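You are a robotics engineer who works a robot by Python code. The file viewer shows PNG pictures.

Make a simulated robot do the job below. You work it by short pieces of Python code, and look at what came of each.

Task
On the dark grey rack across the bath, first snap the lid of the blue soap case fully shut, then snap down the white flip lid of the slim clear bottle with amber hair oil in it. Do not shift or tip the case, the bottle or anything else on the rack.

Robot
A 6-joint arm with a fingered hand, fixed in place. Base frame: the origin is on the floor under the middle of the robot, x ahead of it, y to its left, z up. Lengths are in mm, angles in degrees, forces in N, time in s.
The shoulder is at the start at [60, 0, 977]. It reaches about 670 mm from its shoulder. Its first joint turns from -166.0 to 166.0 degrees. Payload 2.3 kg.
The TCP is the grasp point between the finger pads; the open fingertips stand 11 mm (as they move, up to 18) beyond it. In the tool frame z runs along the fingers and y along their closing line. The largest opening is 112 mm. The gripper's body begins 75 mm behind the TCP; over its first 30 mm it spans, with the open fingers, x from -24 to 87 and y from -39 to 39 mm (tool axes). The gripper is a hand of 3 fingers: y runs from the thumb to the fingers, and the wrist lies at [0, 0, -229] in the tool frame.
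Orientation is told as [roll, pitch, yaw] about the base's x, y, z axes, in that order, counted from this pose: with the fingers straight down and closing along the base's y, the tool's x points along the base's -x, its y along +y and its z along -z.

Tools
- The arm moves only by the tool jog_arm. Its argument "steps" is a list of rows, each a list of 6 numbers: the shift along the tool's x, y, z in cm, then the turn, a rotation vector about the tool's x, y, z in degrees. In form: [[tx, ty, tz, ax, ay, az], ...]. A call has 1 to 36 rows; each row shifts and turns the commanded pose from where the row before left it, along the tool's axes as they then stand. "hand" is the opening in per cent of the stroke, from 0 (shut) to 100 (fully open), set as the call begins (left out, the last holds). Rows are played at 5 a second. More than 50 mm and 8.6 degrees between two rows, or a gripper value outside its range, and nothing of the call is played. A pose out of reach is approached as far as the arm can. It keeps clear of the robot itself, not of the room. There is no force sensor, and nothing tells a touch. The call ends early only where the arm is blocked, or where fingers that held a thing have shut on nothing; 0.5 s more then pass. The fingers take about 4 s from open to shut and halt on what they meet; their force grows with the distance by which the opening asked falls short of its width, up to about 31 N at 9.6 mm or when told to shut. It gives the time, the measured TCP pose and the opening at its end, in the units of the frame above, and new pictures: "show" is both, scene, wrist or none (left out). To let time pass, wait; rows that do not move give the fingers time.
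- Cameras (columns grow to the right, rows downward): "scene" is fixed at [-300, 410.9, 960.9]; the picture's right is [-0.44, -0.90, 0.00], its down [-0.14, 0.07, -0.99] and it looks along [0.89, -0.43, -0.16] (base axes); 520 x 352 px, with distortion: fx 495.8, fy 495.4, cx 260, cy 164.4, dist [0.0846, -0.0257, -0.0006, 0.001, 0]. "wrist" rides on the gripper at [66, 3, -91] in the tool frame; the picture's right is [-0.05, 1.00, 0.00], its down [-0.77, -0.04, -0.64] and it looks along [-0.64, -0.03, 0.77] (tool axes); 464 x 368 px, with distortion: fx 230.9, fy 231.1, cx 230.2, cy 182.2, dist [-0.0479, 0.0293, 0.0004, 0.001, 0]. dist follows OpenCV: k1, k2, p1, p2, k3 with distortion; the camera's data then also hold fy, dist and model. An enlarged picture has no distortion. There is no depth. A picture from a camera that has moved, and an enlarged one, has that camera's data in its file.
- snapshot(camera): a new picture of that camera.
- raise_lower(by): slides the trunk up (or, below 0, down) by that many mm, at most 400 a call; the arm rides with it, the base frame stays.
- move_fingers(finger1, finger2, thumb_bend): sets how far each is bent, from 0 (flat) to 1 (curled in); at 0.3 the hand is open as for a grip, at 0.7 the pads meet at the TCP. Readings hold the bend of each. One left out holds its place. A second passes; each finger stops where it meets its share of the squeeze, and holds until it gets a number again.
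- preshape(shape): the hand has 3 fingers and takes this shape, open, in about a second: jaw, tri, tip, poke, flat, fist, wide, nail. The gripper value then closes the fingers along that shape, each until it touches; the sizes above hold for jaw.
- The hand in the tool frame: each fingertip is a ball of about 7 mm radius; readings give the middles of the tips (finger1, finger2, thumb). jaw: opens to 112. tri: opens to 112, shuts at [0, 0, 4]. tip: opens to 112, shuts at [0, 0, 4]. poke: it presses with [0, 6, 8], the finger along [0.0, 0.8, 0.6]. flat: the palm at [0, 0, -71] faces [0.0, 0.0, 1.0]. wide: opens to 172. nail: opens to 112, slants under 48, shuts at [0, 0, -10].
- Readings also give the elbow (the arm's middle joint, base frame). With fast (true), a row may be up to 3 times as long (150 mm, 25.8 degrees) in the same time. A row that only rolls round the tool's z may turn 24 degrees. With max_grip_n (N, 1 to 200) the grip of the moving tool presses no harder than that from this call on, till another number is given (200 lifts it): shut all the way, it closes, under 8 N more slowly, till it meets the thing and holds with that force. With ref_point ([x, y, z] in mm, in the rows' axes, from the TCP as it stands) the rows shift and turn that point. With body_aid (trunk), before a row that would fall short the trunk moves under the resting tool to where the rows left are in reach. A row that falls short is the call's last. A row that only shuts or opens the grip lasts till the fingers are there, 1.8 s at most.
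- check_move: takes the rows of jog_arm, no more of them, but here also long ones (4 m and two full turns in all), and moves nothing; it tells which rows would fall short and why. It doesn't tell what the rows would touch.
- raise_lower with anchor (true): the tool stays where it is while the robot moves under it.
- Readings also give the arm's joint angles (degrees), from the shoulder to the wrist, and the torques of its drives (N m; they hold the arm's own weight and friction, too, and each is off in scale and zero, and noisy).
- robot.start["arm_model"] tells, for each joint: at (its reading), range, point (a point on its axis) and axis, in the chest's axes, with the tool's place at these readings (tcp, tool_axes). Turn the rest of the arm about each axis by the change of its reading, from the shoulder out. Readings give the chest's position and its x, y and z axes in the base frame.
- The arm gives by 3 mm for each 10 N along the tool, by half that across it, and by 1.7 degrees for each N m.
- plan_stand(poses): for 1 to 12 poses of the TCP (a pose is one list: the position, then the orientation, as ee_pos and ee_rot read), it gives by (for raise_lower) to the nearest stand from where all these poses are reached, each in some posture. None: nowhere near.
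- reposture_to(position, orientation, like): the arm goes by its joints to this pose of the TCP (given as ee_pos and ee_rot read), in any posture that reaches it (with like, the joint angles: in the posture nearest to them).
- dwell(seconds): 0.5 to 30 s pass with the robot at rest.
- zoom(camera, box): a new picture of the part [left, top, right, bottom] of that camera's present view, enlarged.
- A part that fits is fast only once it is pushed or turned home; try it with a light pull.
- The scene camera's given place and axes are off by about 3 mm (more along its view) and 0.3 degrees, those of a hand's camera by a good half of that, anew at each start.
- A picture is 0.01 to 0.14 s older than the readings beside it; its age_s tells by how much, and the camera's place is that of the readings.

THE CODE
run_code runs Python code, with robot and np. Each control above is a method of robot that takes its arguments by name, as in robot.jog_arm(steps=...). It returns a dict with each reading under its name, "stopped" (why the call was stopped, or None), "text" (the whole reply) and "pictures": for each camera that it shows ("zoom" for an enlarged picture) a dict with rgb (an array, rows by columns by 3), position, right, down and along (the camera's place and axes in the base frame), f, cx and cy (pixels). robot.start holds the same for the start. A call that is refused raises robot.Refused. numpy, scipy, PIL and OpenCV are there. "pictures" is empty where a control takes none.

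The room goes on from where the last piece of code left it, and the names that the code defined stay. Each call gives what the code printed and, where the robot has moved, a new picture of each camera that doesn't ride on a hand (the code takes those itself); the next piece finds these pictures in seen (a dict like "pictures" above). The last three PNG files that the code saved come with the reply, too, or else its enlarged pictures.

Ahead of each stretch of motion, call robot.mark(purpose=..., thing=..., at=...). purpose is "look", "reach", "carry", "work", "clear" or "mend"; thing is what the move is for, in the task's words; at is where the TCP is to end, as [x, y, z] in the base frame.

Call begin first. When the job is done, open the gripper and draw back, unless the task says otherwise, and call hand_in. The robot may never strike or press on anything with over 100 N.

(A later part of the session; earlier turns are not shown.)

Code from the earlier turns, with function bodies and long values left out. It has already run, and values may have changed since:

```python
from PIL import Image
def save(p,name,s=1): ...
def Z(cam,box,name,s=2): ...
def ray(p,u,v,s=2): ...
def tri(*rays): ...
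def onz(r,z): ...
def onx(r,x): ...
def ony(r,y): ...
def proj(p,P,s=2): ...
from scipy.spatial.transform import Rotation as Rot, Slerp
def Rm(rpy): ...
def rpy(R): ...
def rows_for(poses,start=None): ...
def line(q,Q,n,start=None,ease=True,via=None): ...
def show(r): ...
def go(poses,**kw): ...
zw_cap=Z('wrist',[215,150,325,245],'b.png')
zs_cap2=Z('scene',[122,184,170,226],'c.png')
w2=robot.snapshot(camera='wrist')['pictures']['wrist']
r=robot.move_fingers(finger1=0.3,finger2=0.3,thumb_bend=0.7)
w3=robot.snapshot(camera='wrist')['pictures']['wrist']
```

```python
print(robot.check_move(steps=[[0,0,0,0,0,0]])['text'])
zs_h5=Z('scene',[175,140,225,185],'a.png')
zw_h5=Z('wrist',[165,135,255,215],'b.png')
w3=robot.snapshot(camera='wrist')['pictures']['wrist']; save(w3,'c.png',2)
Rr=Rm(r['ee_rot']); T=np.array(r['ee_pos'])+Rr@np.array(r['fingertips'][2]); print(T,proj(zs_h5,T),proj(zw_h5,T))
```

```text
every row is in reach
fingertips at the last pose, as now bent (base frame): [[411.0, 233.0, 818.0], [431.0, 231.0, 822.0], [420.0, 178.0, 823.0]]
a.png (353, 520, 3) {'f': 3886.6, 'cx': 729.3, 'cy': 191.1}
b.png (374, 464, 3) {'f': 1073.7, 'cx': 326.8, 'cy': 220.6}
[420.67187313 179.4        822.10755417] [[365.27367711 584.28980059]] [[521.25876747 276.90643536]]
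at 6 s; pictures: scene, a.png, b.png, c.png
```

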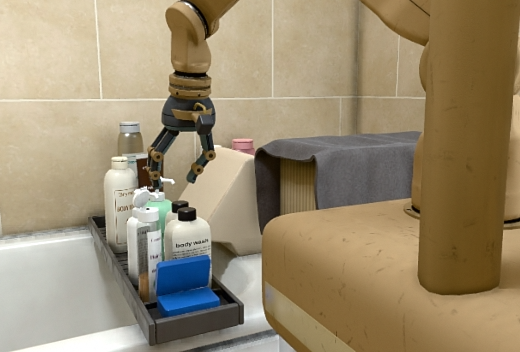

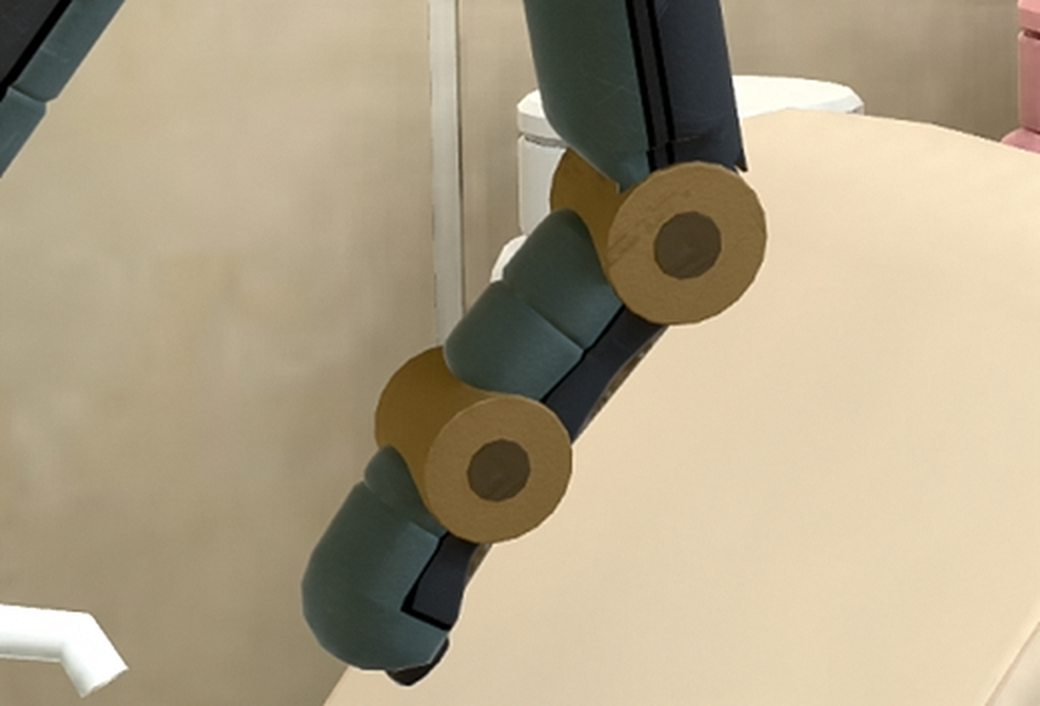

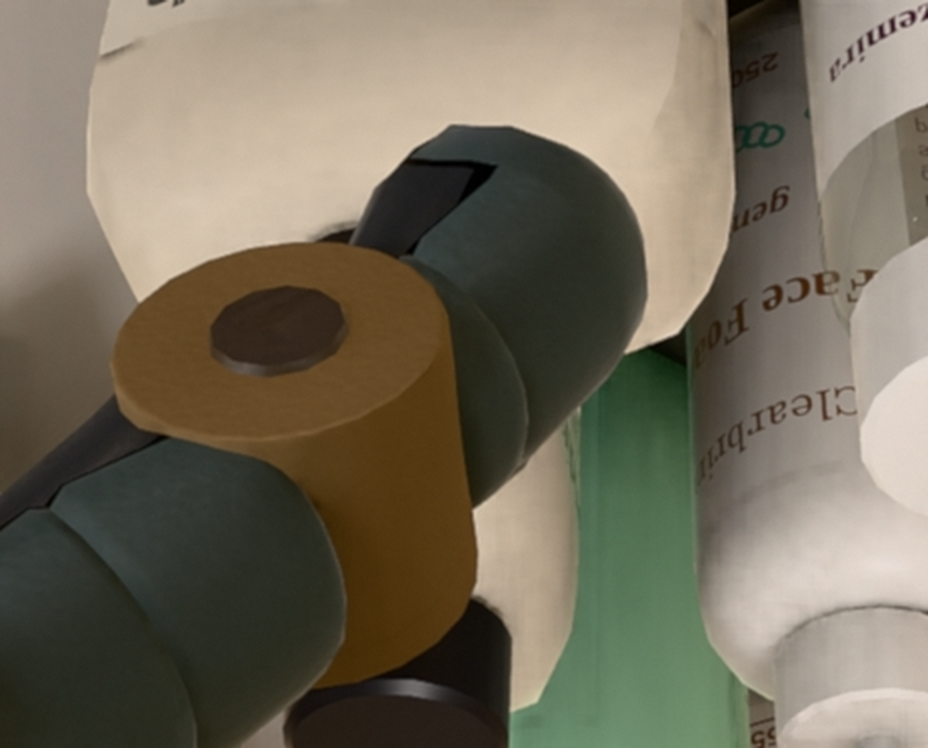

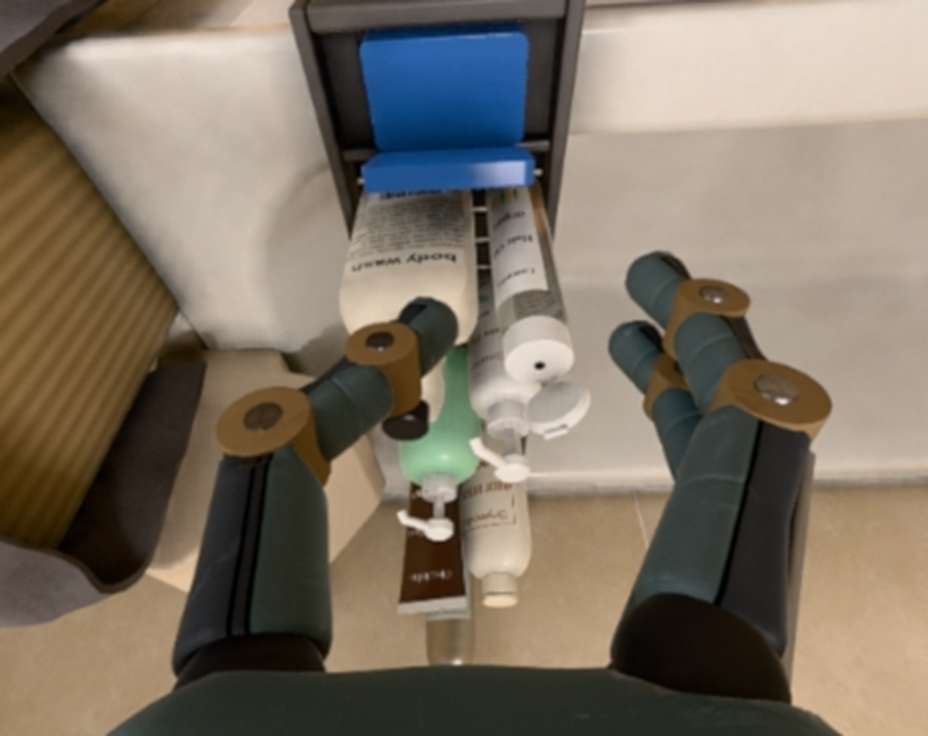

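```python
TH=np.array([0.3,-6.8,3.2])
def tp(ball,rp):
    Q=Rm(rp); return (np.array(ball,float)-Q@TH,Q)
def ball(r): return (np.array(r['ee_pos'])+Rm(r['ee_rot'])@np.array(r['fingertips'][2])).round(1)
def tips(r): return (np.array(r['ee_pos'])+np.array(r['fingertips'])@Rm(r['ee_rot']).T).round(1)
def case_ball(th,s,gap,y=183):
    t=np.radians(th); d=19.5+gap
    return np.array([476-s*np.cos(t)+d*np.sin(t),y,617.5+s*np.sin(t)+d*np.cos(t)])
q,Q=tp(case_ball(70.3,56,4),[4,-20,0])
P=line(q,Q,11,via=[466,186,730])
for p,R in P: print((p+R@TH).round(0),(p+R@np.array([-24,39,-75])).round(0),(p+R@np.array([-20,47,6])).round(0))
print(robot.check_move(steps=rows_for(P))['text'])
robot.mark(purpose='reach',thing='lid of the blue soap case',at=q.round().tolist())
r=go(P,show='wrist'); print(tips(r))
save(r['pictures']['wrist'],'a.png',2)
zs=Z('scene',[120,215,260,325],'b.png')
```

```text
[426. 178. 811.] [432. 224. 893.] [446. 232. 813.]
[432. 179. 797.] [438. 224. 879.] [452. 232. 799.]
[440. 179. 781.] [444. 223. 863.] [460. 233. 784.]
[447. 179. 764.] [451. 223. 847.] [467. 233. 767.]
[455. 180. 747.] [457. 223. 830.] [475. 234. 751.]
[461. 180. 730.] [462. 223. 814.] [481. 234. 735.]
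[467. 181. 715.] [466. 223. 799.] [487. 235. 721.]
[472. 181. 703.] [470. 223. 787.] [491. 235. 709.]
[475. 182. 692.] [472. 223. 776.] [494. 236. 699.]
[478. 183. 684.] [473. 223. 768.] [497. 236. 691.]
[479. 183. 678.] [474. 223. 763.] [498. 237. 686.]
every row is in reach
fingertips at the last pose, as now bent (base frame): [[469.0, 238.0, 677.0], [488.0, 236.0, 683.0], [479.0, 183.0, 679.0]]
{'stopped': None, 'time_s': 9.1, 'ee_pos': [477.1, 190.7, 681.9], 'ee_rot': [4.2, -19.8, 0.0], 'bend': [0.3, 0.3, 0.7], 'fingertips': [[10.5, 61.6, 4.9], [-10.3, 61.7, 4.0], [0.3, -6.8, 3.2]], 'joint angles': [-26.9, 67.0, 0.0, 72.8, -20.2, 24.5, -57.9], 'joint torques': [0.22, -7.8, 0.29, -1.63, -0.03, -0.22, 0.08], 'chest position': [-1.0, 1.1, 977.0]}
cmd [478.3 189.6 681.7] [  4. -20.  -0.]
[[467.3 252.5 678. ]
 [486.6 252.5 685.9]
 [478.1 184.2 678.3]]
b.png (353, 520, 3) {'f': 1604.5, 'cx': 485.0, 'cy': -163.0}
at 9 s; pictures: scene, a.png, b.png
```

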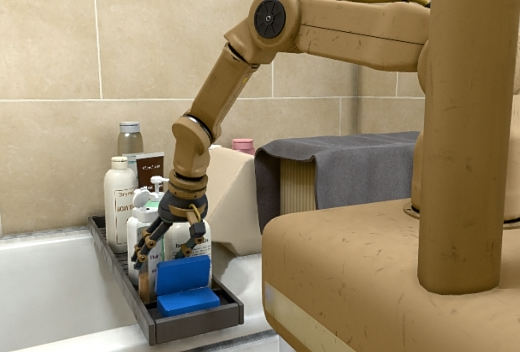

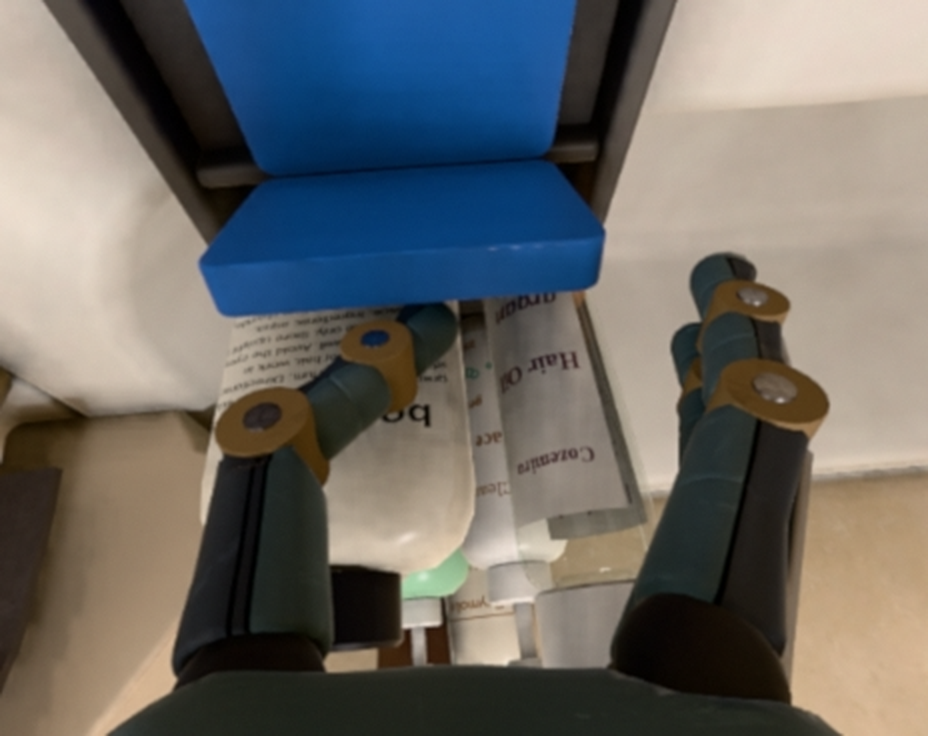

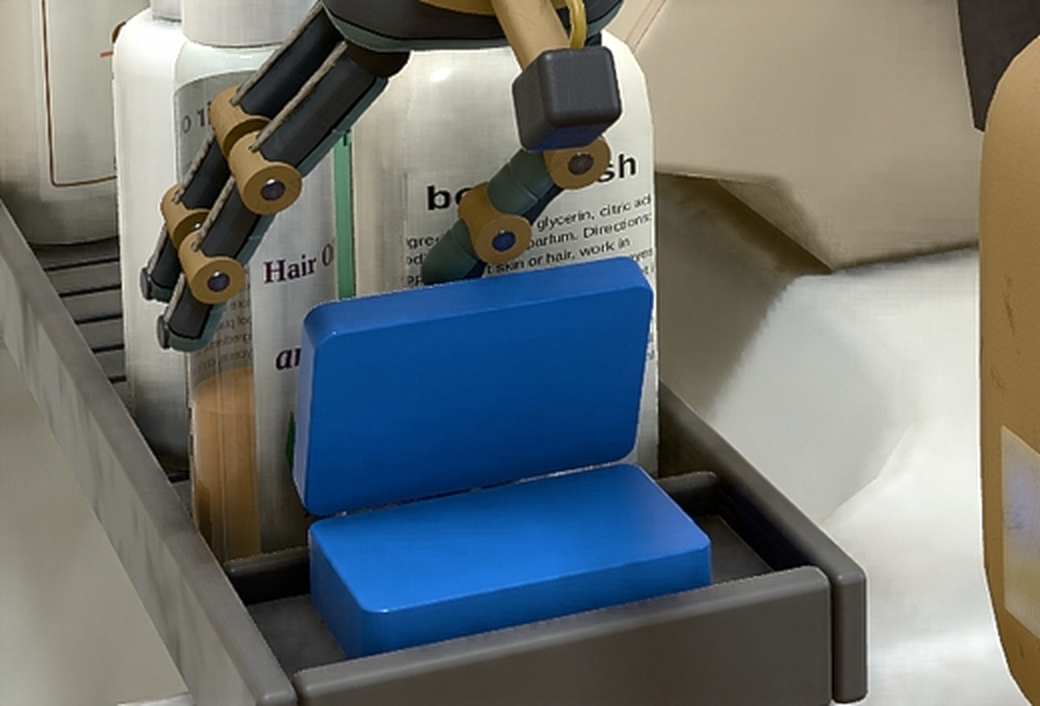

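```python
P=[]
n=14
for i in range(0,n+1):
    t=i/n; th=70.3+(6-70.3)*t
    P.append(tp(case_ball(th,55.5-5.5*t,0.5),[4-2*t,-20+15*t,0]))
print(robot.check_move(steps=rows_for(P))['text'])
robot.mark(purpose='work',thing='lid of the blue soap case',at=P[-1][0].round().tolist())
r=go(P,show='wrist'); print(tips(r)); r_pre=r
save(r['pictures']['wrist'],'a.png',2)
zs_c1=Z('scene',[143,252,233,322],'b.png')
```

```text
every row is in reach
fingertips at the last pose, as now bent (base frame): [[418.0, 252.0, 643.0], [438.0, 252.0, 646.0], [428.0, 183.0, 643.0]]
{'stopped': None, 'time_s': 12.6, 'ee_pos': [427.1, 189.1, 647.1], 'ee_rot': [2.2, -5.0, 0.1], 'bend': [0.3, 0.3, 0.7], 'fingertips': [[10.5, 61.6, 4.9], [-10.3, 61.7, 4.0], [0.3, -6.8, 3.2]], 'joint angles': [-27.3, 74.0, 0.0, 64.1, -11.4, 42.5, -73.5], 'joint torques': [0.42, -7.14, 0.21, -1.93, 0.06, 0.09, 0.02], 'chest position': [-1.0, 1.1, 977.0]}
cmd [428.4 189.7 646.1] [ 2. -5. -0.]
[[416.8 250.8 643.7]
 [437.4 250.9 646.4]
 [427.1 182.4 643.6]]
b.png (353, 520, 3) {'f': 2521.0, 'cx': 623.8, 'cy': -443.0}
at 13 s; pictures: scene, a.png, b.png
```

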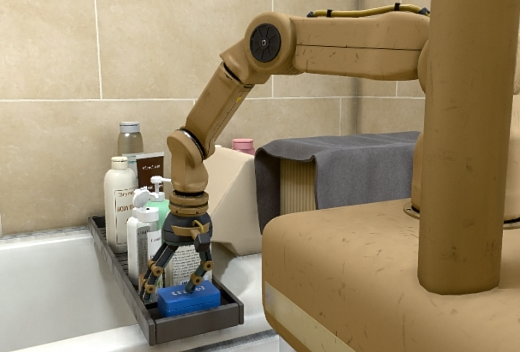

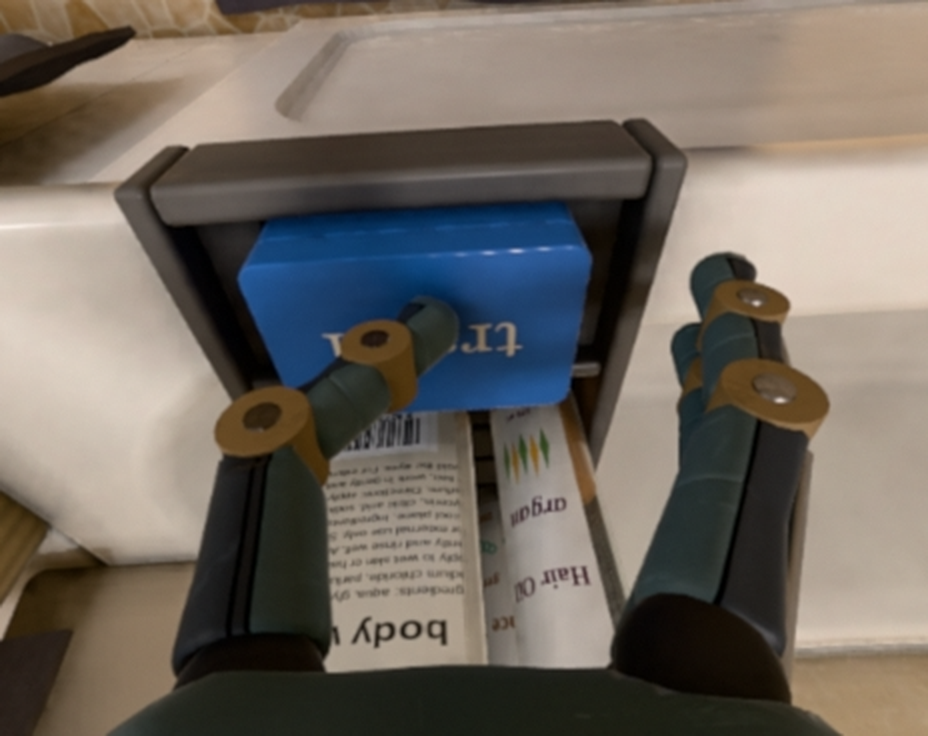

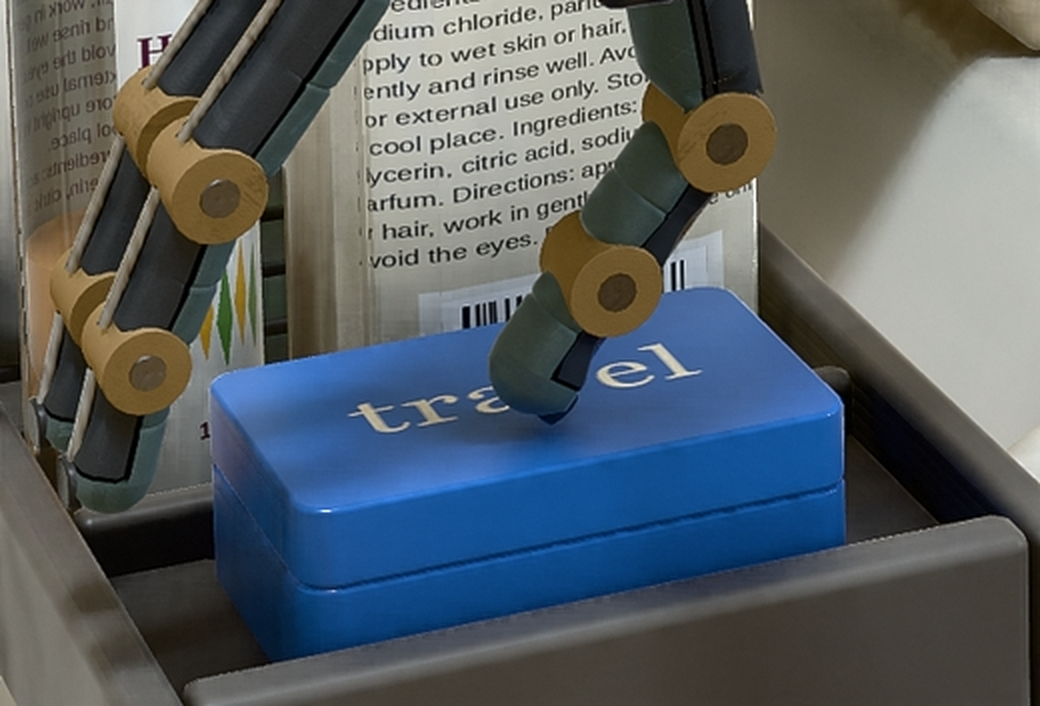

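```python
zs_seam0=Z('scene',[156,286,196,320],'a.png')
q,Q=tp([427,183,632.5],[2,-5,0])
robot.mark(purpose='work',thing='lid of the blue soap case',at=q.round().tolist())
r=go(line(q,Q,5),show='wrist'); print(tips(r)); r_p1=r
save(r['pictures']['wrist'],'c.png',2)
zs_seam1=Z('scene',[156,286,196,320],'b.png')
```

```text
a.png (353, 520, 3) {'f': 5208.4, 'cx': 1135.5, 'cy': -1269.0}
{'stopped': None, 'time_s': 14.0, 'ee_pos': [426.7, 189.2, 642.8], 'ee_rot': [2.1, -5.2, 0.3], 'bend': [0.3, 0.3, 0.73], 'fingertips': [[10.5, 61.6, 4.9], [-10.3, 61.7, 4.0], [0.0, -2.9, 0.6]], 'joint angles': [-27.3, 75.3, 0.0, 62.8, -11.6, 42.4, -73.4], 'joint torques': [-1.19, -2.14, 0.37, 0.66, 0.42, 0.24, 0.02], 'chest position': [-1.0, -0.3, 977.1]}
cmd [427.  189.7 635.9] [ 2. -5. -0.]
[[416.2 250.9 639.2]
 [436.8 251.1 642. ]
 [426.8 186.3 642.1]]
b.png (353, 520, 3) {'f': 5208.4, 'cx': 1135.5, 'cy': -1269.0}
at 14 s; pictures: scene, a.png, c.png, b.png
```

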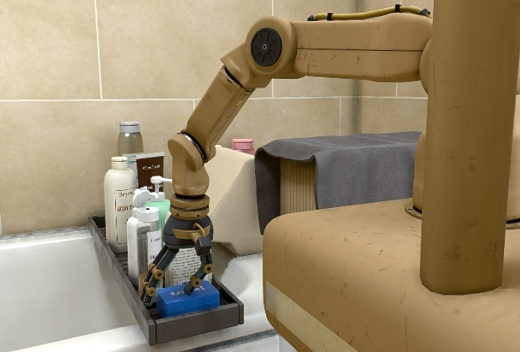

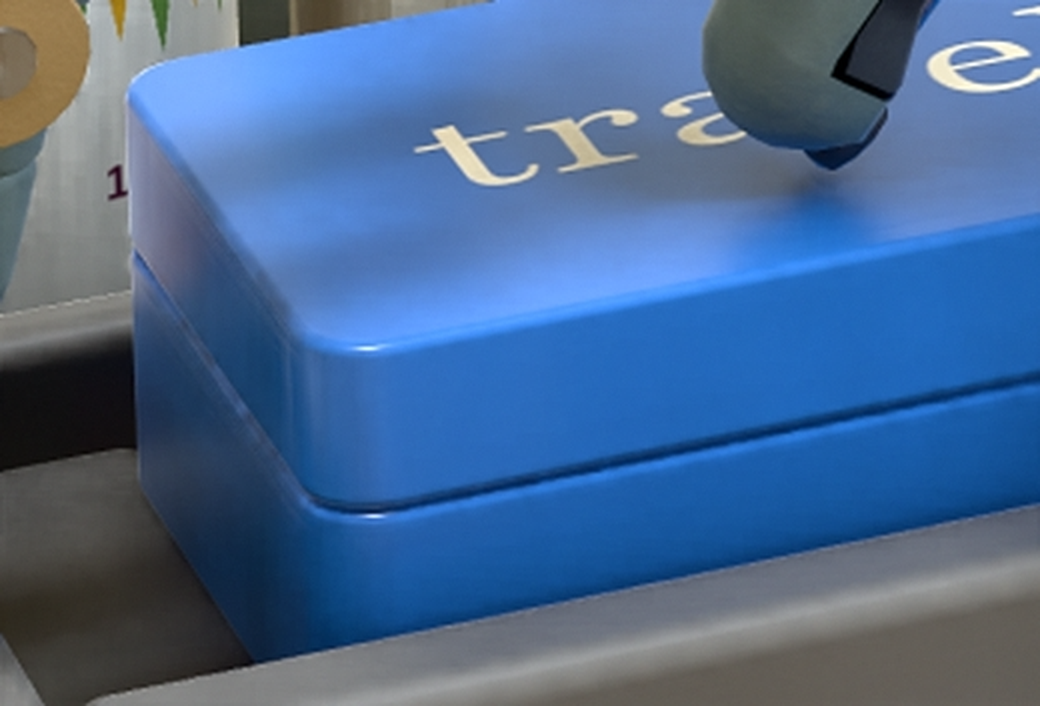

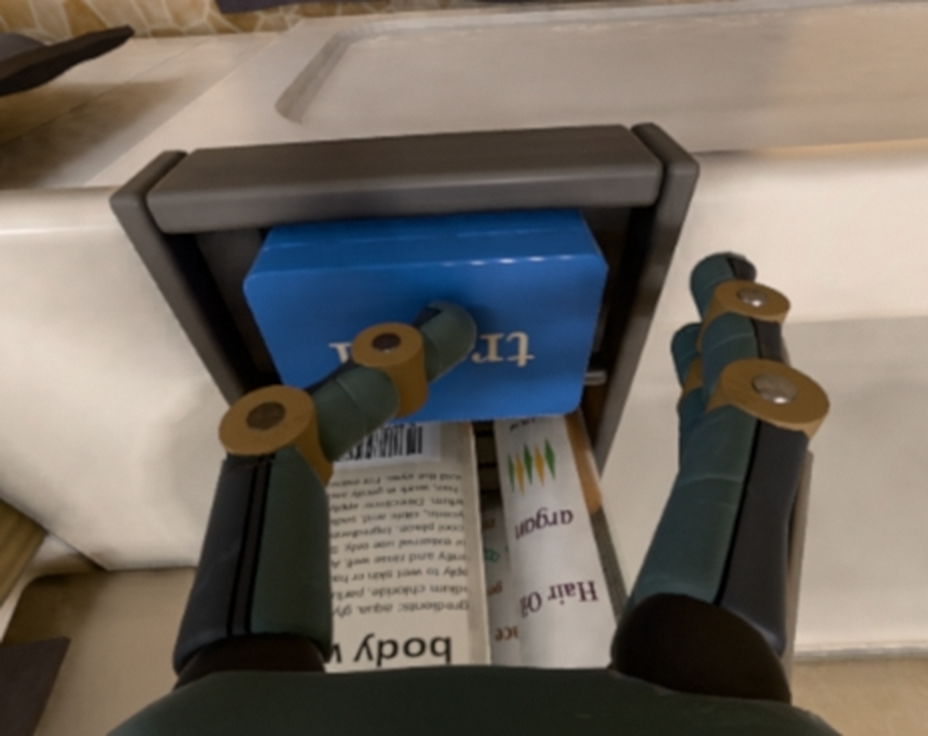

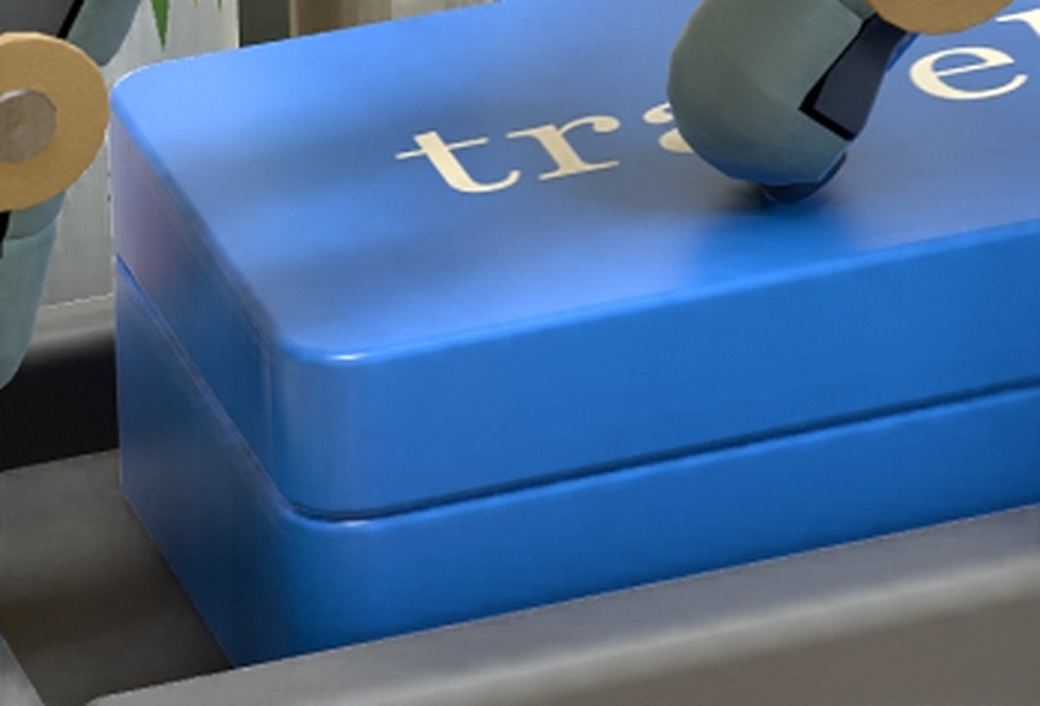

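```python
za=Z('scene',[200,280,230,305],'a.png')
zb=Z('wrist',[115,90,315,160],'b.png')
print(za['f'])
im=Image.fromarray(zs_seam1['rgb']); A=im.crop((40,20,120,160)).resize((480,840),Image.BICUBIC); B=im.crop((120,150,200,290)).resize((480,840),Image.BICUBIC)
C=Image.new('RGB',(960,840)); C.paste(A,(0,0)); C.paste(B,(480,0)); C.save('c.png')
```

```text
a.png (353, 520, 3) {'f': 7100.8, 'cx': 901.3, 'cy': -1649.5}
b.png (374, 464, 3) {'f': 528.0, 'cx': 267.9, 'cy': 319.3}
7100.8
at 14 s; pictures: a.png, b.png, c.png
```

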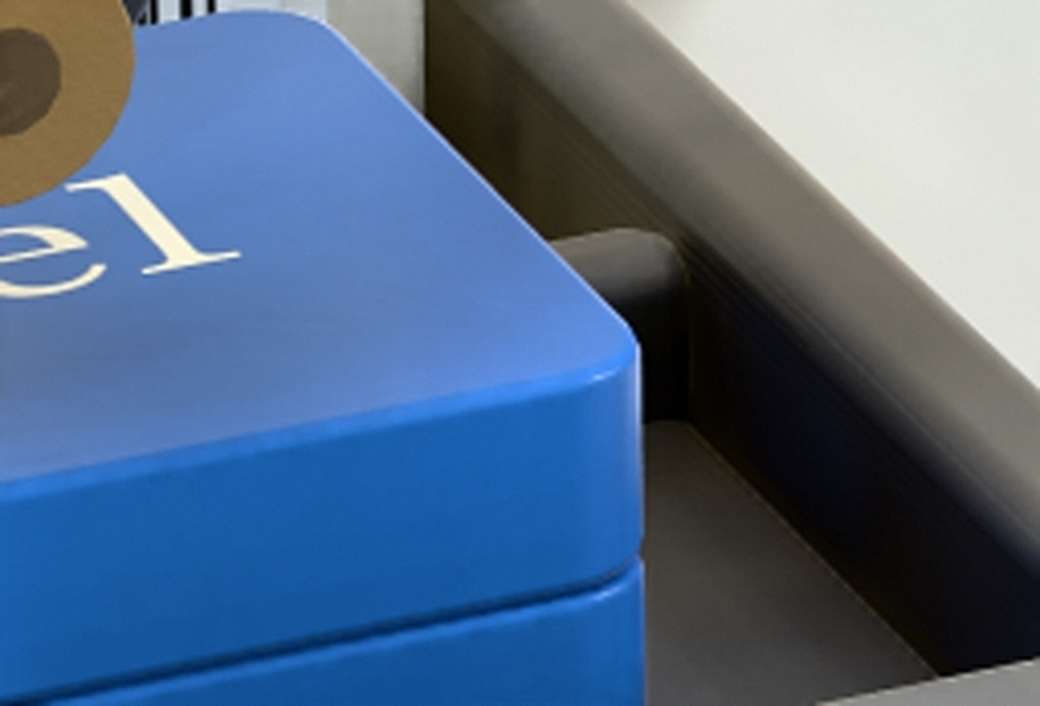

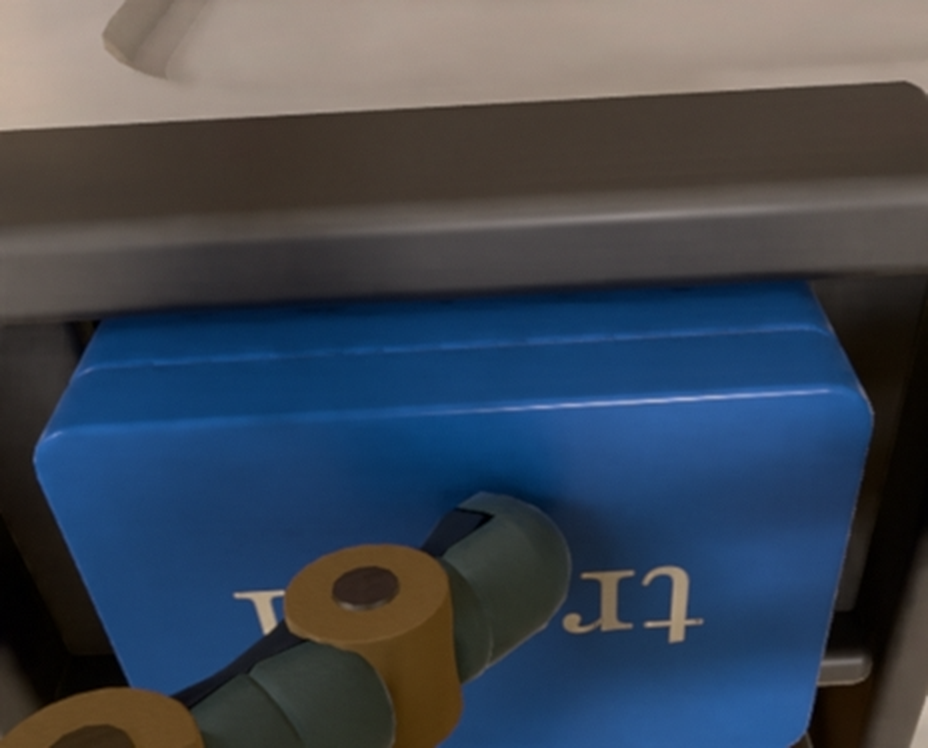

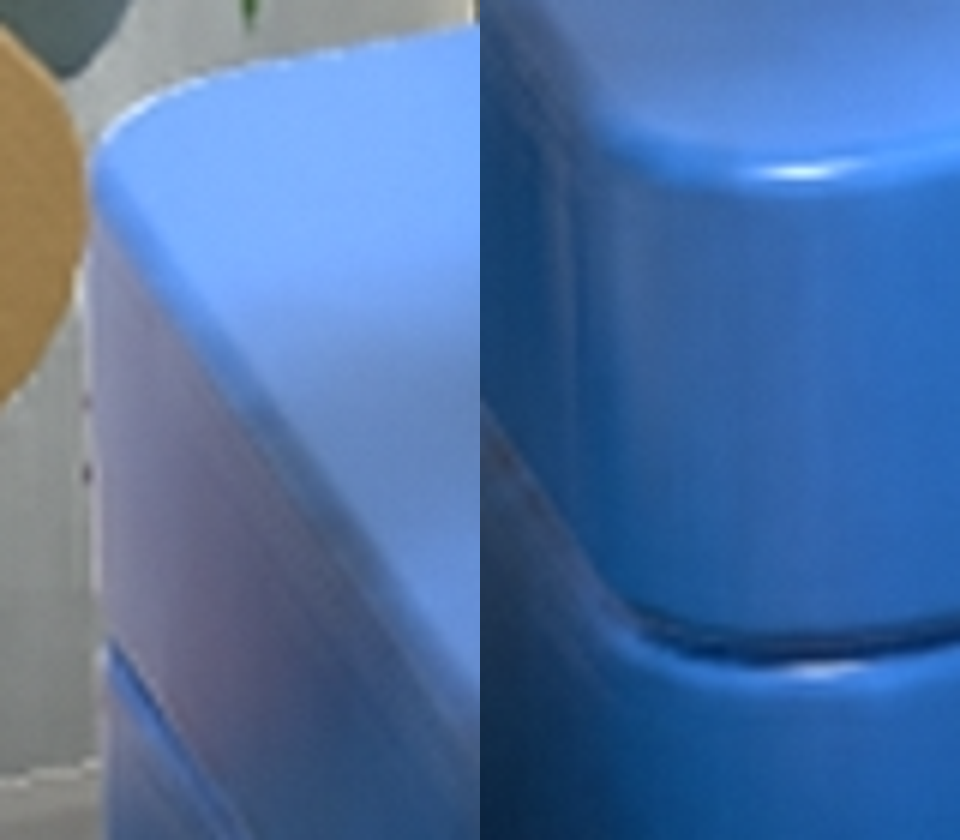

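```python
from scipy.optimize import least_squares
import cv2
pp=np.array([420.3,186.2,825.3]); RR=Rm([0,-12,0])
for n,a,b in [('J2',(687,244),(262,416)),('J3',(499,470),(378,340))]:
    X,e=tri(ray(zs_h5,*a),ray(w3,*b)); print(n,(RR.T@(X-pp)).round(1),e)
X,e=tri(ray(zs_h5,378,594),ray(zw_h5,512,258)); print('ball',(RR.T@(X-pp)).round(1),e)
cap_pts=[(zw_cap,[(326,258),(335,222),(367,190),(412,167),(470,160),(525,167),(572,193),(594,230),(583,272),(545,303),(495,322),(440,329),(380,317),(342,293)]),
         (zs_cap2,[(376,447),(400,467),(450,478),(540,482),(640,471),(705,450),(727,425),(700,402),(640,392)])]
lid_pts=[(zw_cap,[(405,440),(412,400),(440,364),(485,337),(540,322),(590,323),(620,345),(627,380),(612,418),(580,450),(535,476),(485,488),(440,483),(414,466)]),
         (zs_cap2,[(345,318),(352,262),(378,203),(420,157),(470,127),(525,120),(565,140),(581,185),(577,235),(553,292),(510,345),(460,380),(408,392),(362,368)])]
def frame(az,th):
    a=np.radians(az);t=np.radians(th); er=np.array([np.cos(a),np.sin(a),0]); et=np.array([-np.sin(a),np.cos(a),0]); ez=np.array([0,0,1.])
    return er,et,-np.cos(t)*er+np.sin(t)*ez,np.sin(t)*er+np.cos(t)*ez
def circ(c,e1,e2,r,n=720):
    a=np.linspace(0,2*np.pi,n)[:,None]; return c+r*(np.cos(a)*e1+np.sin(a)*e2)
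def res(C,pts):
    o=[]
    for p,l in pts:
        uv=proj(p,C).astype(np.float32)
        o+=[cv2.pointPolygonTest(uv.reshape(-1,1,2),(float(x),float(y)),True) for x,y in l]
    return np.array(o)
f=least_squares(lambda x:res(circ(x[:3],np.array([1,0,0]),np.array([0,1,0]),x[3]),cap_pts),[522,222,752,18],diff_step=1e-4); print('cap',f.x.round(1),np.std(f.fun)); capfit=f.x
def lc(x):
    er,et,u,n=frame(x[3],x[4]); return circ(x[:3],et,u,x[5])
f=least_squares(lambda x:res(lc(x),lid_pts),[534,228,769,30,74,16],diff_step=1e-4); print('lid',f.x.round(1),np.std(f.fun)); lidfit=f.x
er,et,u,n=frame(*lidfit[3:5]); d=lidfit[:3]-capfit[:3]; print(d@er,d@et,d[2])
def overlay(p,curves,name):
    im=np.array(Image.fromarray(p['rgb']).resize((p['rgb'].shape[1]*2,p['rgb'].shape[0]*2),Image.LANCZOS))
    for C,col in curves: cv2.polylines(im,[(proj(p,C)*8).astype(np.int32)],False,col,1,cv2.LINE_AA,3)
    Image.fromarray(im).save(name)
cs=[(lc(lidfit),(255,0,0)),(circ(lidfit[:3]+1.5*n,et,u,capfit[3]),(0,160,0)),(circ(lidfit[:3]+5*n,et,u,capfit[3]),(0,0,255))]
overlay(zw_cap,cs,'a.png'); overlay(zs_cap2,cs,'b.png')
Z('scene',[108,116,152,146],'c.png');
```

```text
J2 [  8.2 -35.2 -33.1] [0.0, 0.0]
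J3 [  7.9 -17.2 -10.9] [0.0, 0.0]
ball [ 1.2 -7.5  3.8] [0.3, 0.3]
cap [523.6 222.1 752.1  17.6] 2.4830713742056543
lid [533.7 227.9 769.4  28.   72.9  15.3] 2.106271910347577
11.658717891885251 0.40939673347916244 17.299620910004364
c.png (353, 520, 3) {'f': 5846.5, 'cx': 1784.4, 'cy': 568.3}
at 14 s; pictures: a.png, b.png, c.png
```

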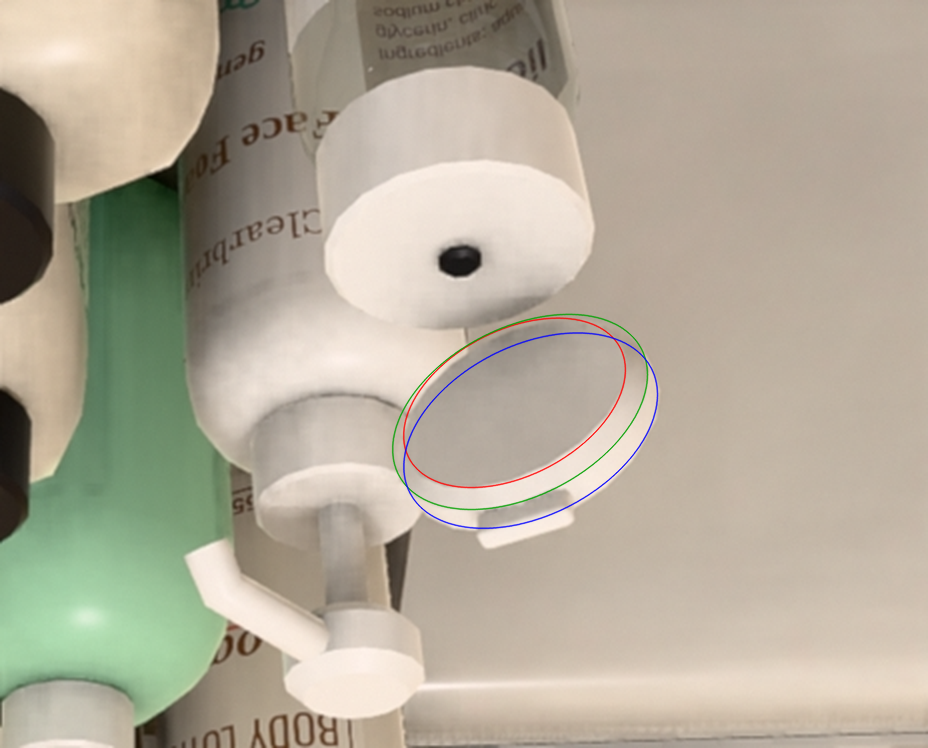

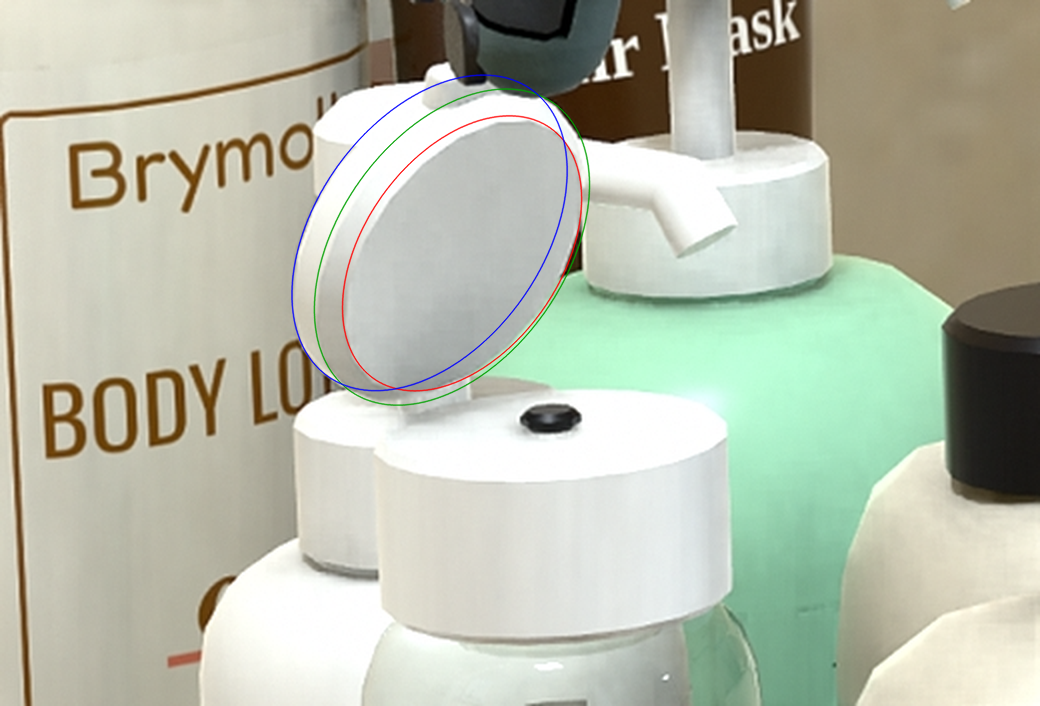

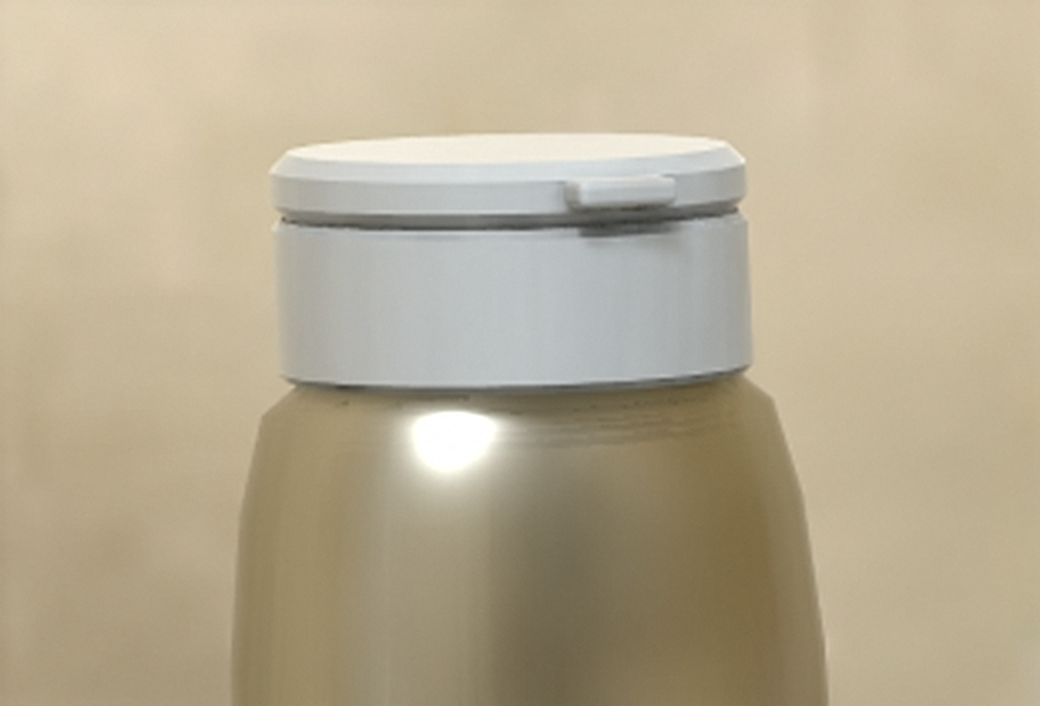

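```python
print(proj(zs_seam1,ball(r_p1)),proj(zs_seam0,ball(r_pre)))
C0=capfit[:3].copy(); AZ=29
def oil_ball(th,gap=0,phi=34):
    er,et,u,n=frame(AZ,th); H=C0+17.5*er+np.array([0,0,0.8])
    if th>=phi:
        nn=frame(AZ,phi)[3]; return H+33.0*u+4.1*n+(8.6+gap)*nn
    return H+(33.0-8.6*np.radians(phi-th))*u+(12.7+gap)*n
for th in (73,60,45,34,20,10,0): print(th,oil_ball(th).round(1))
OR_h=[-32,-15,60]; OR_p=[-32,-8,60]
from scipy.interpolate import CubicSpline
def curve(balls,rots,ts,n):
    cs=CubicSpline(ts,np.array(balls,float),bc_type='natural'); out=[]
    for i in range(1,n+1):
        t=i/n; rp=[np.interp(t,ts,[r_[k] for r_ in rots]) for k in range(3)]
        out.append(tp(cs(t),rp))
    return out
hov=oil_ball(73,9)
P=[tp([427,183,638],[2,-5,0]),tp([427,183,646],[2,-5,0])]
b0=np.array([427,183,646.]); b1=np.array([425,185,760.]); b2=np.array([470,205,850.]); b3=hov
n=16
for i in range(1,n+1):
    t=i/n; e=0.5*t+0.5*(3*t*t-2*t**3)
    B=(1-e)**3*b0+3*e*(1-e)**2*b1+3*e*e*(1-e)*b2+e**3*b3
    k=min(1,t/0.9); k=0.4*k+0.6*(3*k*k-2*k**3)
    P.append(tp(B,np.array([2,-5,0])*(1-k)+np.array(OR_h)*k))
for p,R in P: print((p+R@TH).round(0),'f2',(p+R@np.array([-10,62,4])).round(0),'J2',(p+R@np.array([-10,-43,-33])).round(0),'cam',(p+R@np.array([87,0,-75])).round(0))
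rw=np.array(rows_for(P)); print(np.linalg.norm(rw[:,:3],axis=1).max(),np.linalg.norm(rw[:,3:],axis=1).max())
P_hov=P
print(robot.check_move(steps=rows_for(P+[tp(oil_ball(73),OR_h),tp(oil_ball(40),OR_h),tp(oil_ball(0,-8),OR_p)]))['text'])
am=robot.start['arm_model']
def fk(qd):
    T=np.eye(4)
    for a0,pt,ax,qq in zip(am['at'],am['point'],am['axis'],qd):
        if np.linalg.norm(ax)<.5: continue
        Rr=Rot.from_rotvec(np.array(ax)/np.linalg.norm(ax)*np.radians(qq-a0)).as_matrix(); M=np.eye(4); M[:3,:3]=Rr; M[:3,3]=np.array(pt)-Rr@np.array(pt); T=T@M
    return T[:3,:3]@np.array(am['tcp'])+T[:3,3]+np.array([-1,1,977]),T[:3,:3]@np.array(am['tool_axes']).T
def ik(p,R,q0):
    f=least_squares(lambda q:np.r_[fk(q)[0]-p,200*Rot.from_matrix(fk(q)[1].T@R).as_rotvec(),q[2]],q0); return f.x,f.cost
qq=np.array(r_p1['joint angles'])
for p,R in P[1::2]+[tp(oil_ball(0),OR_p)]:
    qq,c=ik(p,R,qq); print(qq.round(0),round(c,2))
```

```text
[[745.55837166  54.12571317]] [[793.13316687  25.03175148]]
73 [538.1 230.1 792.8]
60 [531.8 226.6 790.7]
45 [525.3 223.  786.3]
34 [521.2 220.7 781.9]
20 [517.3 218.6 775.4]
10 [515.5 217.6 770.5]
0 [514.5 217.  765.6]
[427. 183. 638.] f2 [437. 252. 640.] J2 [434. 146. 674.] cam [334. 187. 709.]
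[427. 183. 646.] f2 [437. 252. 648.] J2 [434. 146. 682.] cam [334. 187. 717.]
[427. 183. 659.] f2 [435. 252. 660.] J2 [435. 147. 695.] cam [333. 185. 728.]
[427. 184. 674.] f2 [432. 253. 673.] J2 [437. 149. 712.] cam [333. 183. 743.]
[429. 185. 692.] f2 [429. 254. 689.] J2 [440. 152. 731.] cam [333. 181. 760.]
[431. 186. 712.] f2 [426. 255. 705.] J2 [444. 156. 752.] cam [335. 178. 777.]
[435. 188. 731.] f2 [425. 257. 722.] J2 [449. 161. 774.] cam [338. 175. 795.]
[441. 191. 751.] f2 [425. 258. 738.] J2 [456. 167. 795.] cam [343. 172. 812.]
[448. 194. 769.] f2 [428. 259. 753.] J2 [463. 173. 814.] cam [350. 170. 827.]
[457. 198. 785.] f2 [432. 260. 765.] J2 [472. 180. 831.] cam [358. 167. 840.]
[467. 202. 797.] f2 [438. 262. 775.] J2 [481. 187. 845.] cam [369. 165. 849.]
[478. 207. 807.] f2 [445. 263. 781.] J2 [491. 194. 855.] cam [381. 164. 855.]
[490. 212. 812.] f2 [454. 265. 785.] J2 [502. 200. 862.] cam [394. 163. 858.]
[502. 217. 814.] f2 [464. 267. 784.] J2 [513. 207. 864.] cam [408. 162. 857.]
[514. 221. 813.] f2 [475. 270. 782.] J2 [523. 212. 864.] cam [421. 163. 854.]
[525. 226. 810.] f2 [485. 272. 777.] J2 [534. 217. 861.] cam [434. 164. 849.]
[535. 230. 805.] f2 [494. 275. 772.] J2 [543. 221. 856.] cam [444. 167. 843.]
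[543. 233. 800.] f2 [502. 278. 767.] J2 [551. 224. 851.] cam [452. 170. 838.]
1.9950224427180037 5.799440510893066
every row is in reach
fingertips at the last pose, as now bent (base frame): [[462.0, 242.0, 720.0], [472.0, 259.0, 724.0], [511.0, 220.0, 759.0]]
[-28.  73.   0.  64. -12.  43. -73.] 0.0
[-29.  68.   0.  67. -17.  46. -74.] 0.0
[-32.  63.  -0.  68. -25.  52. -77.] 0.0
[-34.  58.  -0.  68. -32.  57. -83.] 0.0
[-37.  55.  -0.  67. -39.  59. -88.] 0.0
[-38.  54.  -0.  66. -45.  58. -93.] 0.0
[-38.  55.  -0.  63. -48.  53. -96.] 0.0
[-37.  59.  -0.  58. -49.  50. -98.] 0.0
[ -36.   67.   -0.   45.  -48.   54. -105.] 0.0
[ -38.   67.    0.   54.  -53.   54. -100.] 0.0
at 14 s; pictures: scene
```

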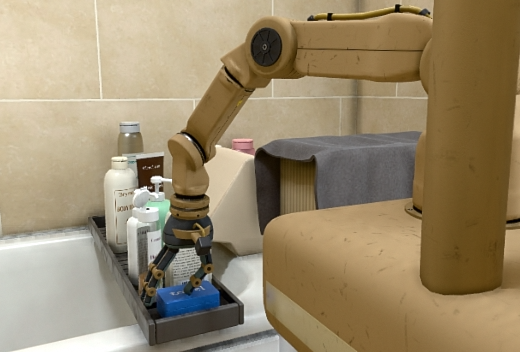

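```python
OR=[-32,0,119]
hov=oil_ball(73,10)
P=[tp([427,183,638],[2,-5,0]),tp([427,183,647],[2,-5,0])]
b0=np.array([427,183,647.]); b1=np.array([420,182,770.]); b2=np.array([470,200,860.]); b3=hov
n=20
sl=Slerp([0,1],Rot.from_matrix([Rm([2,-5,0]),Rm(OR)]))
w=np.ones(n); w[:3]=[.2,.5,.8]; w[-4:]=[.8,.55,.3,.1]; ks=np.cumsum(w)/w.sum()
for i in range(1,n+1):
    t=i/n; e=0.6*t+0.4*(3*t*t-2*t**3)
    B=(1-e)**3*b0+3*e*(1-e)**2*b1+3*e*e*(1-e)*b2+e**3*b3
    Q=sl(min(1,ks[i-1])).as_matrix(); P.append((B-Q@TH,Q))
for p,R in P: print((p+R@TH).round(0),'f1',(p+R@np.array([10,62,4])).round(0),'f2',(p+R@np.array([-10,62,4])).round(0),'J2',(p+R@np.array([-10,-43,-33])).round(0),'cam',(p+R@np.array([87,0,-75])).round(0))
rw=np.array(rows_for(P)); print(np.linalg.norm(rw[:,:3],axis=1).max(),np.linalg.norm(rw[:,3:],axis=1).max())
P_hov=P
print(robot.check_move(steps=rows_for(P+[tp(oil_ball(73),OR),tp(oil_ball(40),OR),tp(oil_ball(0,-8),OR)]))['text'])
qq=np.array(r_p1['joint angles'])
for p,R in P[1::2]+[tp(oil_ball(0),OR)]:
    qq,c=ik(p,R,qq); print(qq.round(0),round(c,2))
```

```text
[427. 183. 638.] f1 [417. 252. 639.] f2 [437. 252. 640.] J2 [434. 146. 674.] cam [334. 187. 709.]
[427. 183. 647.] f1 [417. 252. 648.] f2 [437. 252. 649.] J2 [434. 146. 683.] cam [334. 187. 718.]
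[426. 183. 659.] f1 [415. 251. 659.] f2 [435. 252. 661.] J2 [434. 146. 695.] cam [333. 185. 729.]
[426. 183. 673.] f1 [411. 251. 672.] f2 [431. 253. 674.] J2 [436. 147. 709.] cam [331. 180. 741.]
[427. 183. 688.] f1 [405. 249. 685.] f2 [424. 253. 688.] J2 [439. 149. 725.] cam [331. 173. 753.]
[428. 184. 704.] f1 [398. 247. 698.] f2 [417. 253. 701.] J2 [442. 152. 743.] cam [331. 164. 766.]
[430. 185. 720.] f1 [393. 243. 712.] f2 [411. 252. 715.] J2 [447. 156. 760.] cam [334. 154. 780.]
[433. 186. 736.] f1 [390. 239. 725.] f2 [406. 250. 729.] J2 [452. 161. 778.] cam [340. 146. 794.]
[437. 188. 752.] f1 [388. 235. 738.] f2 [403. 248. 742.] J2 [457. 166. 795.] cam [347. 138. 808.]
[442. 190. 767.] f1 [388. 230. 750.] f2 [401. 245. 754.] J2 [463. 172. 811.] cam [357. 131. 821.]
[448. 192. 780.] f1 [390. 225. 760.] f2 [401. 242. 765.] J2 [469. 178. 826.] cam [369. 125. 834.]
[455. 195. 792.] f1 [395. 221. 769.] f2 [403. 238. 773.] J2 [476. 185. 839.] cam [383. 120. 845.]
[463. 198. 802.] f1 [401. 216. 777.] f2 [407. 234. 781.] J2 [484. 192. 850.] cam [398. 116. 855.]
[471. 202. 810.] f1 [409. 211. 782.] f2 [413. 230. 785.] J2 [491. 199. 858.] cam [416. 114. 863.]
[481. 206. 816.] f1 [418. 206. 785.] f2 [420. 226. 788.] J2 [499. 207. 864.] cam [434. 113. 869.]
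[490. 210. 819.] f1 [429. 202. 786.] f2 [428. 222. 789.] J2 [506. 214. 868.] cam [453. 113. 874.]
[500. 214. 820.] f1 [442. 198. 785.] f2 [438. 217. 787.] J2 [514. 222. 869.] cam [473. 115. 876.]
[510. 218. 818.] f1 [455. 194. 783.] f2 [449. 213. 784.] J2 [520. 229. 868.] cam [493. 118. 877.]
[519. 222. 816.] f1 [468. 192. 779.] f2 [460. 211. 780.] J2 [527. 235. 866.] cam [510. 122. 876.]
[528. 226. 811.] f1 [480. 192. 775.] f2 [471. 210. 775.] J2 [534. 240. 861.] cam [525. 127. 873.]
[536. 230. 806.] f1 [489. 194. 769.] f2 [480. 211. 769.] J2 [541. 244. 856.] cam [536. 131. 869.]
[543. 233. 801.] f1 [497. 196. 764.] f2 [487. 214. 764.] J2 [548. 247. 851.] cam [544. 134. 864.]
1.6130298961702196 7.418054042179058
would fall short: row 19, 20, 22 (row 19: joint 6 at its end (1 is at the shoulder); short by 9.0 mm and 5.0 degrees; another posture of the arm reaches the last pose; with body_aid the robot looks for a place from which the rows are in reach)
fingertips at the last pose, as now bent (base frame): [[469.0, 181.0, 720.0], [459.0, 198.0, 721.0], [510.0, 215.0, 758.0]]
[-28.  73.  -0.  65. -12.  43. -73.] 0.0
[-28.  67.   0.  70. -14.  42. -75.] 0.0
[-30.  60.  -0.  77. -18.  40. -82.] 0.0
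[-31.  53.   0.  83. -23.  39. -91.] 0.0
[ -32.   47.    0.   86.  -26.   38. -102.] 0.0
[ -32.   44.   -0.   87.  -27.   36. -115.] 0.0
[ -31.   43.    0.   85.  -25.   34. -131.] 0.0
[ -29.   44.    0.   82.  -20.   32. -150.] 0.0
[ -27.   47.   -0.   78.  -12.   29. -173.] 0.0
[ -25.   52.   -0.   71.   -5.   30. -190.] 0.0
[ -25.   58.   -0.   62.   -4.   33. -196.] 0.0
[ -24.   55.   -0.   80.    6.   16. -198.] 0.0
at 14 s; pictures: scene
```

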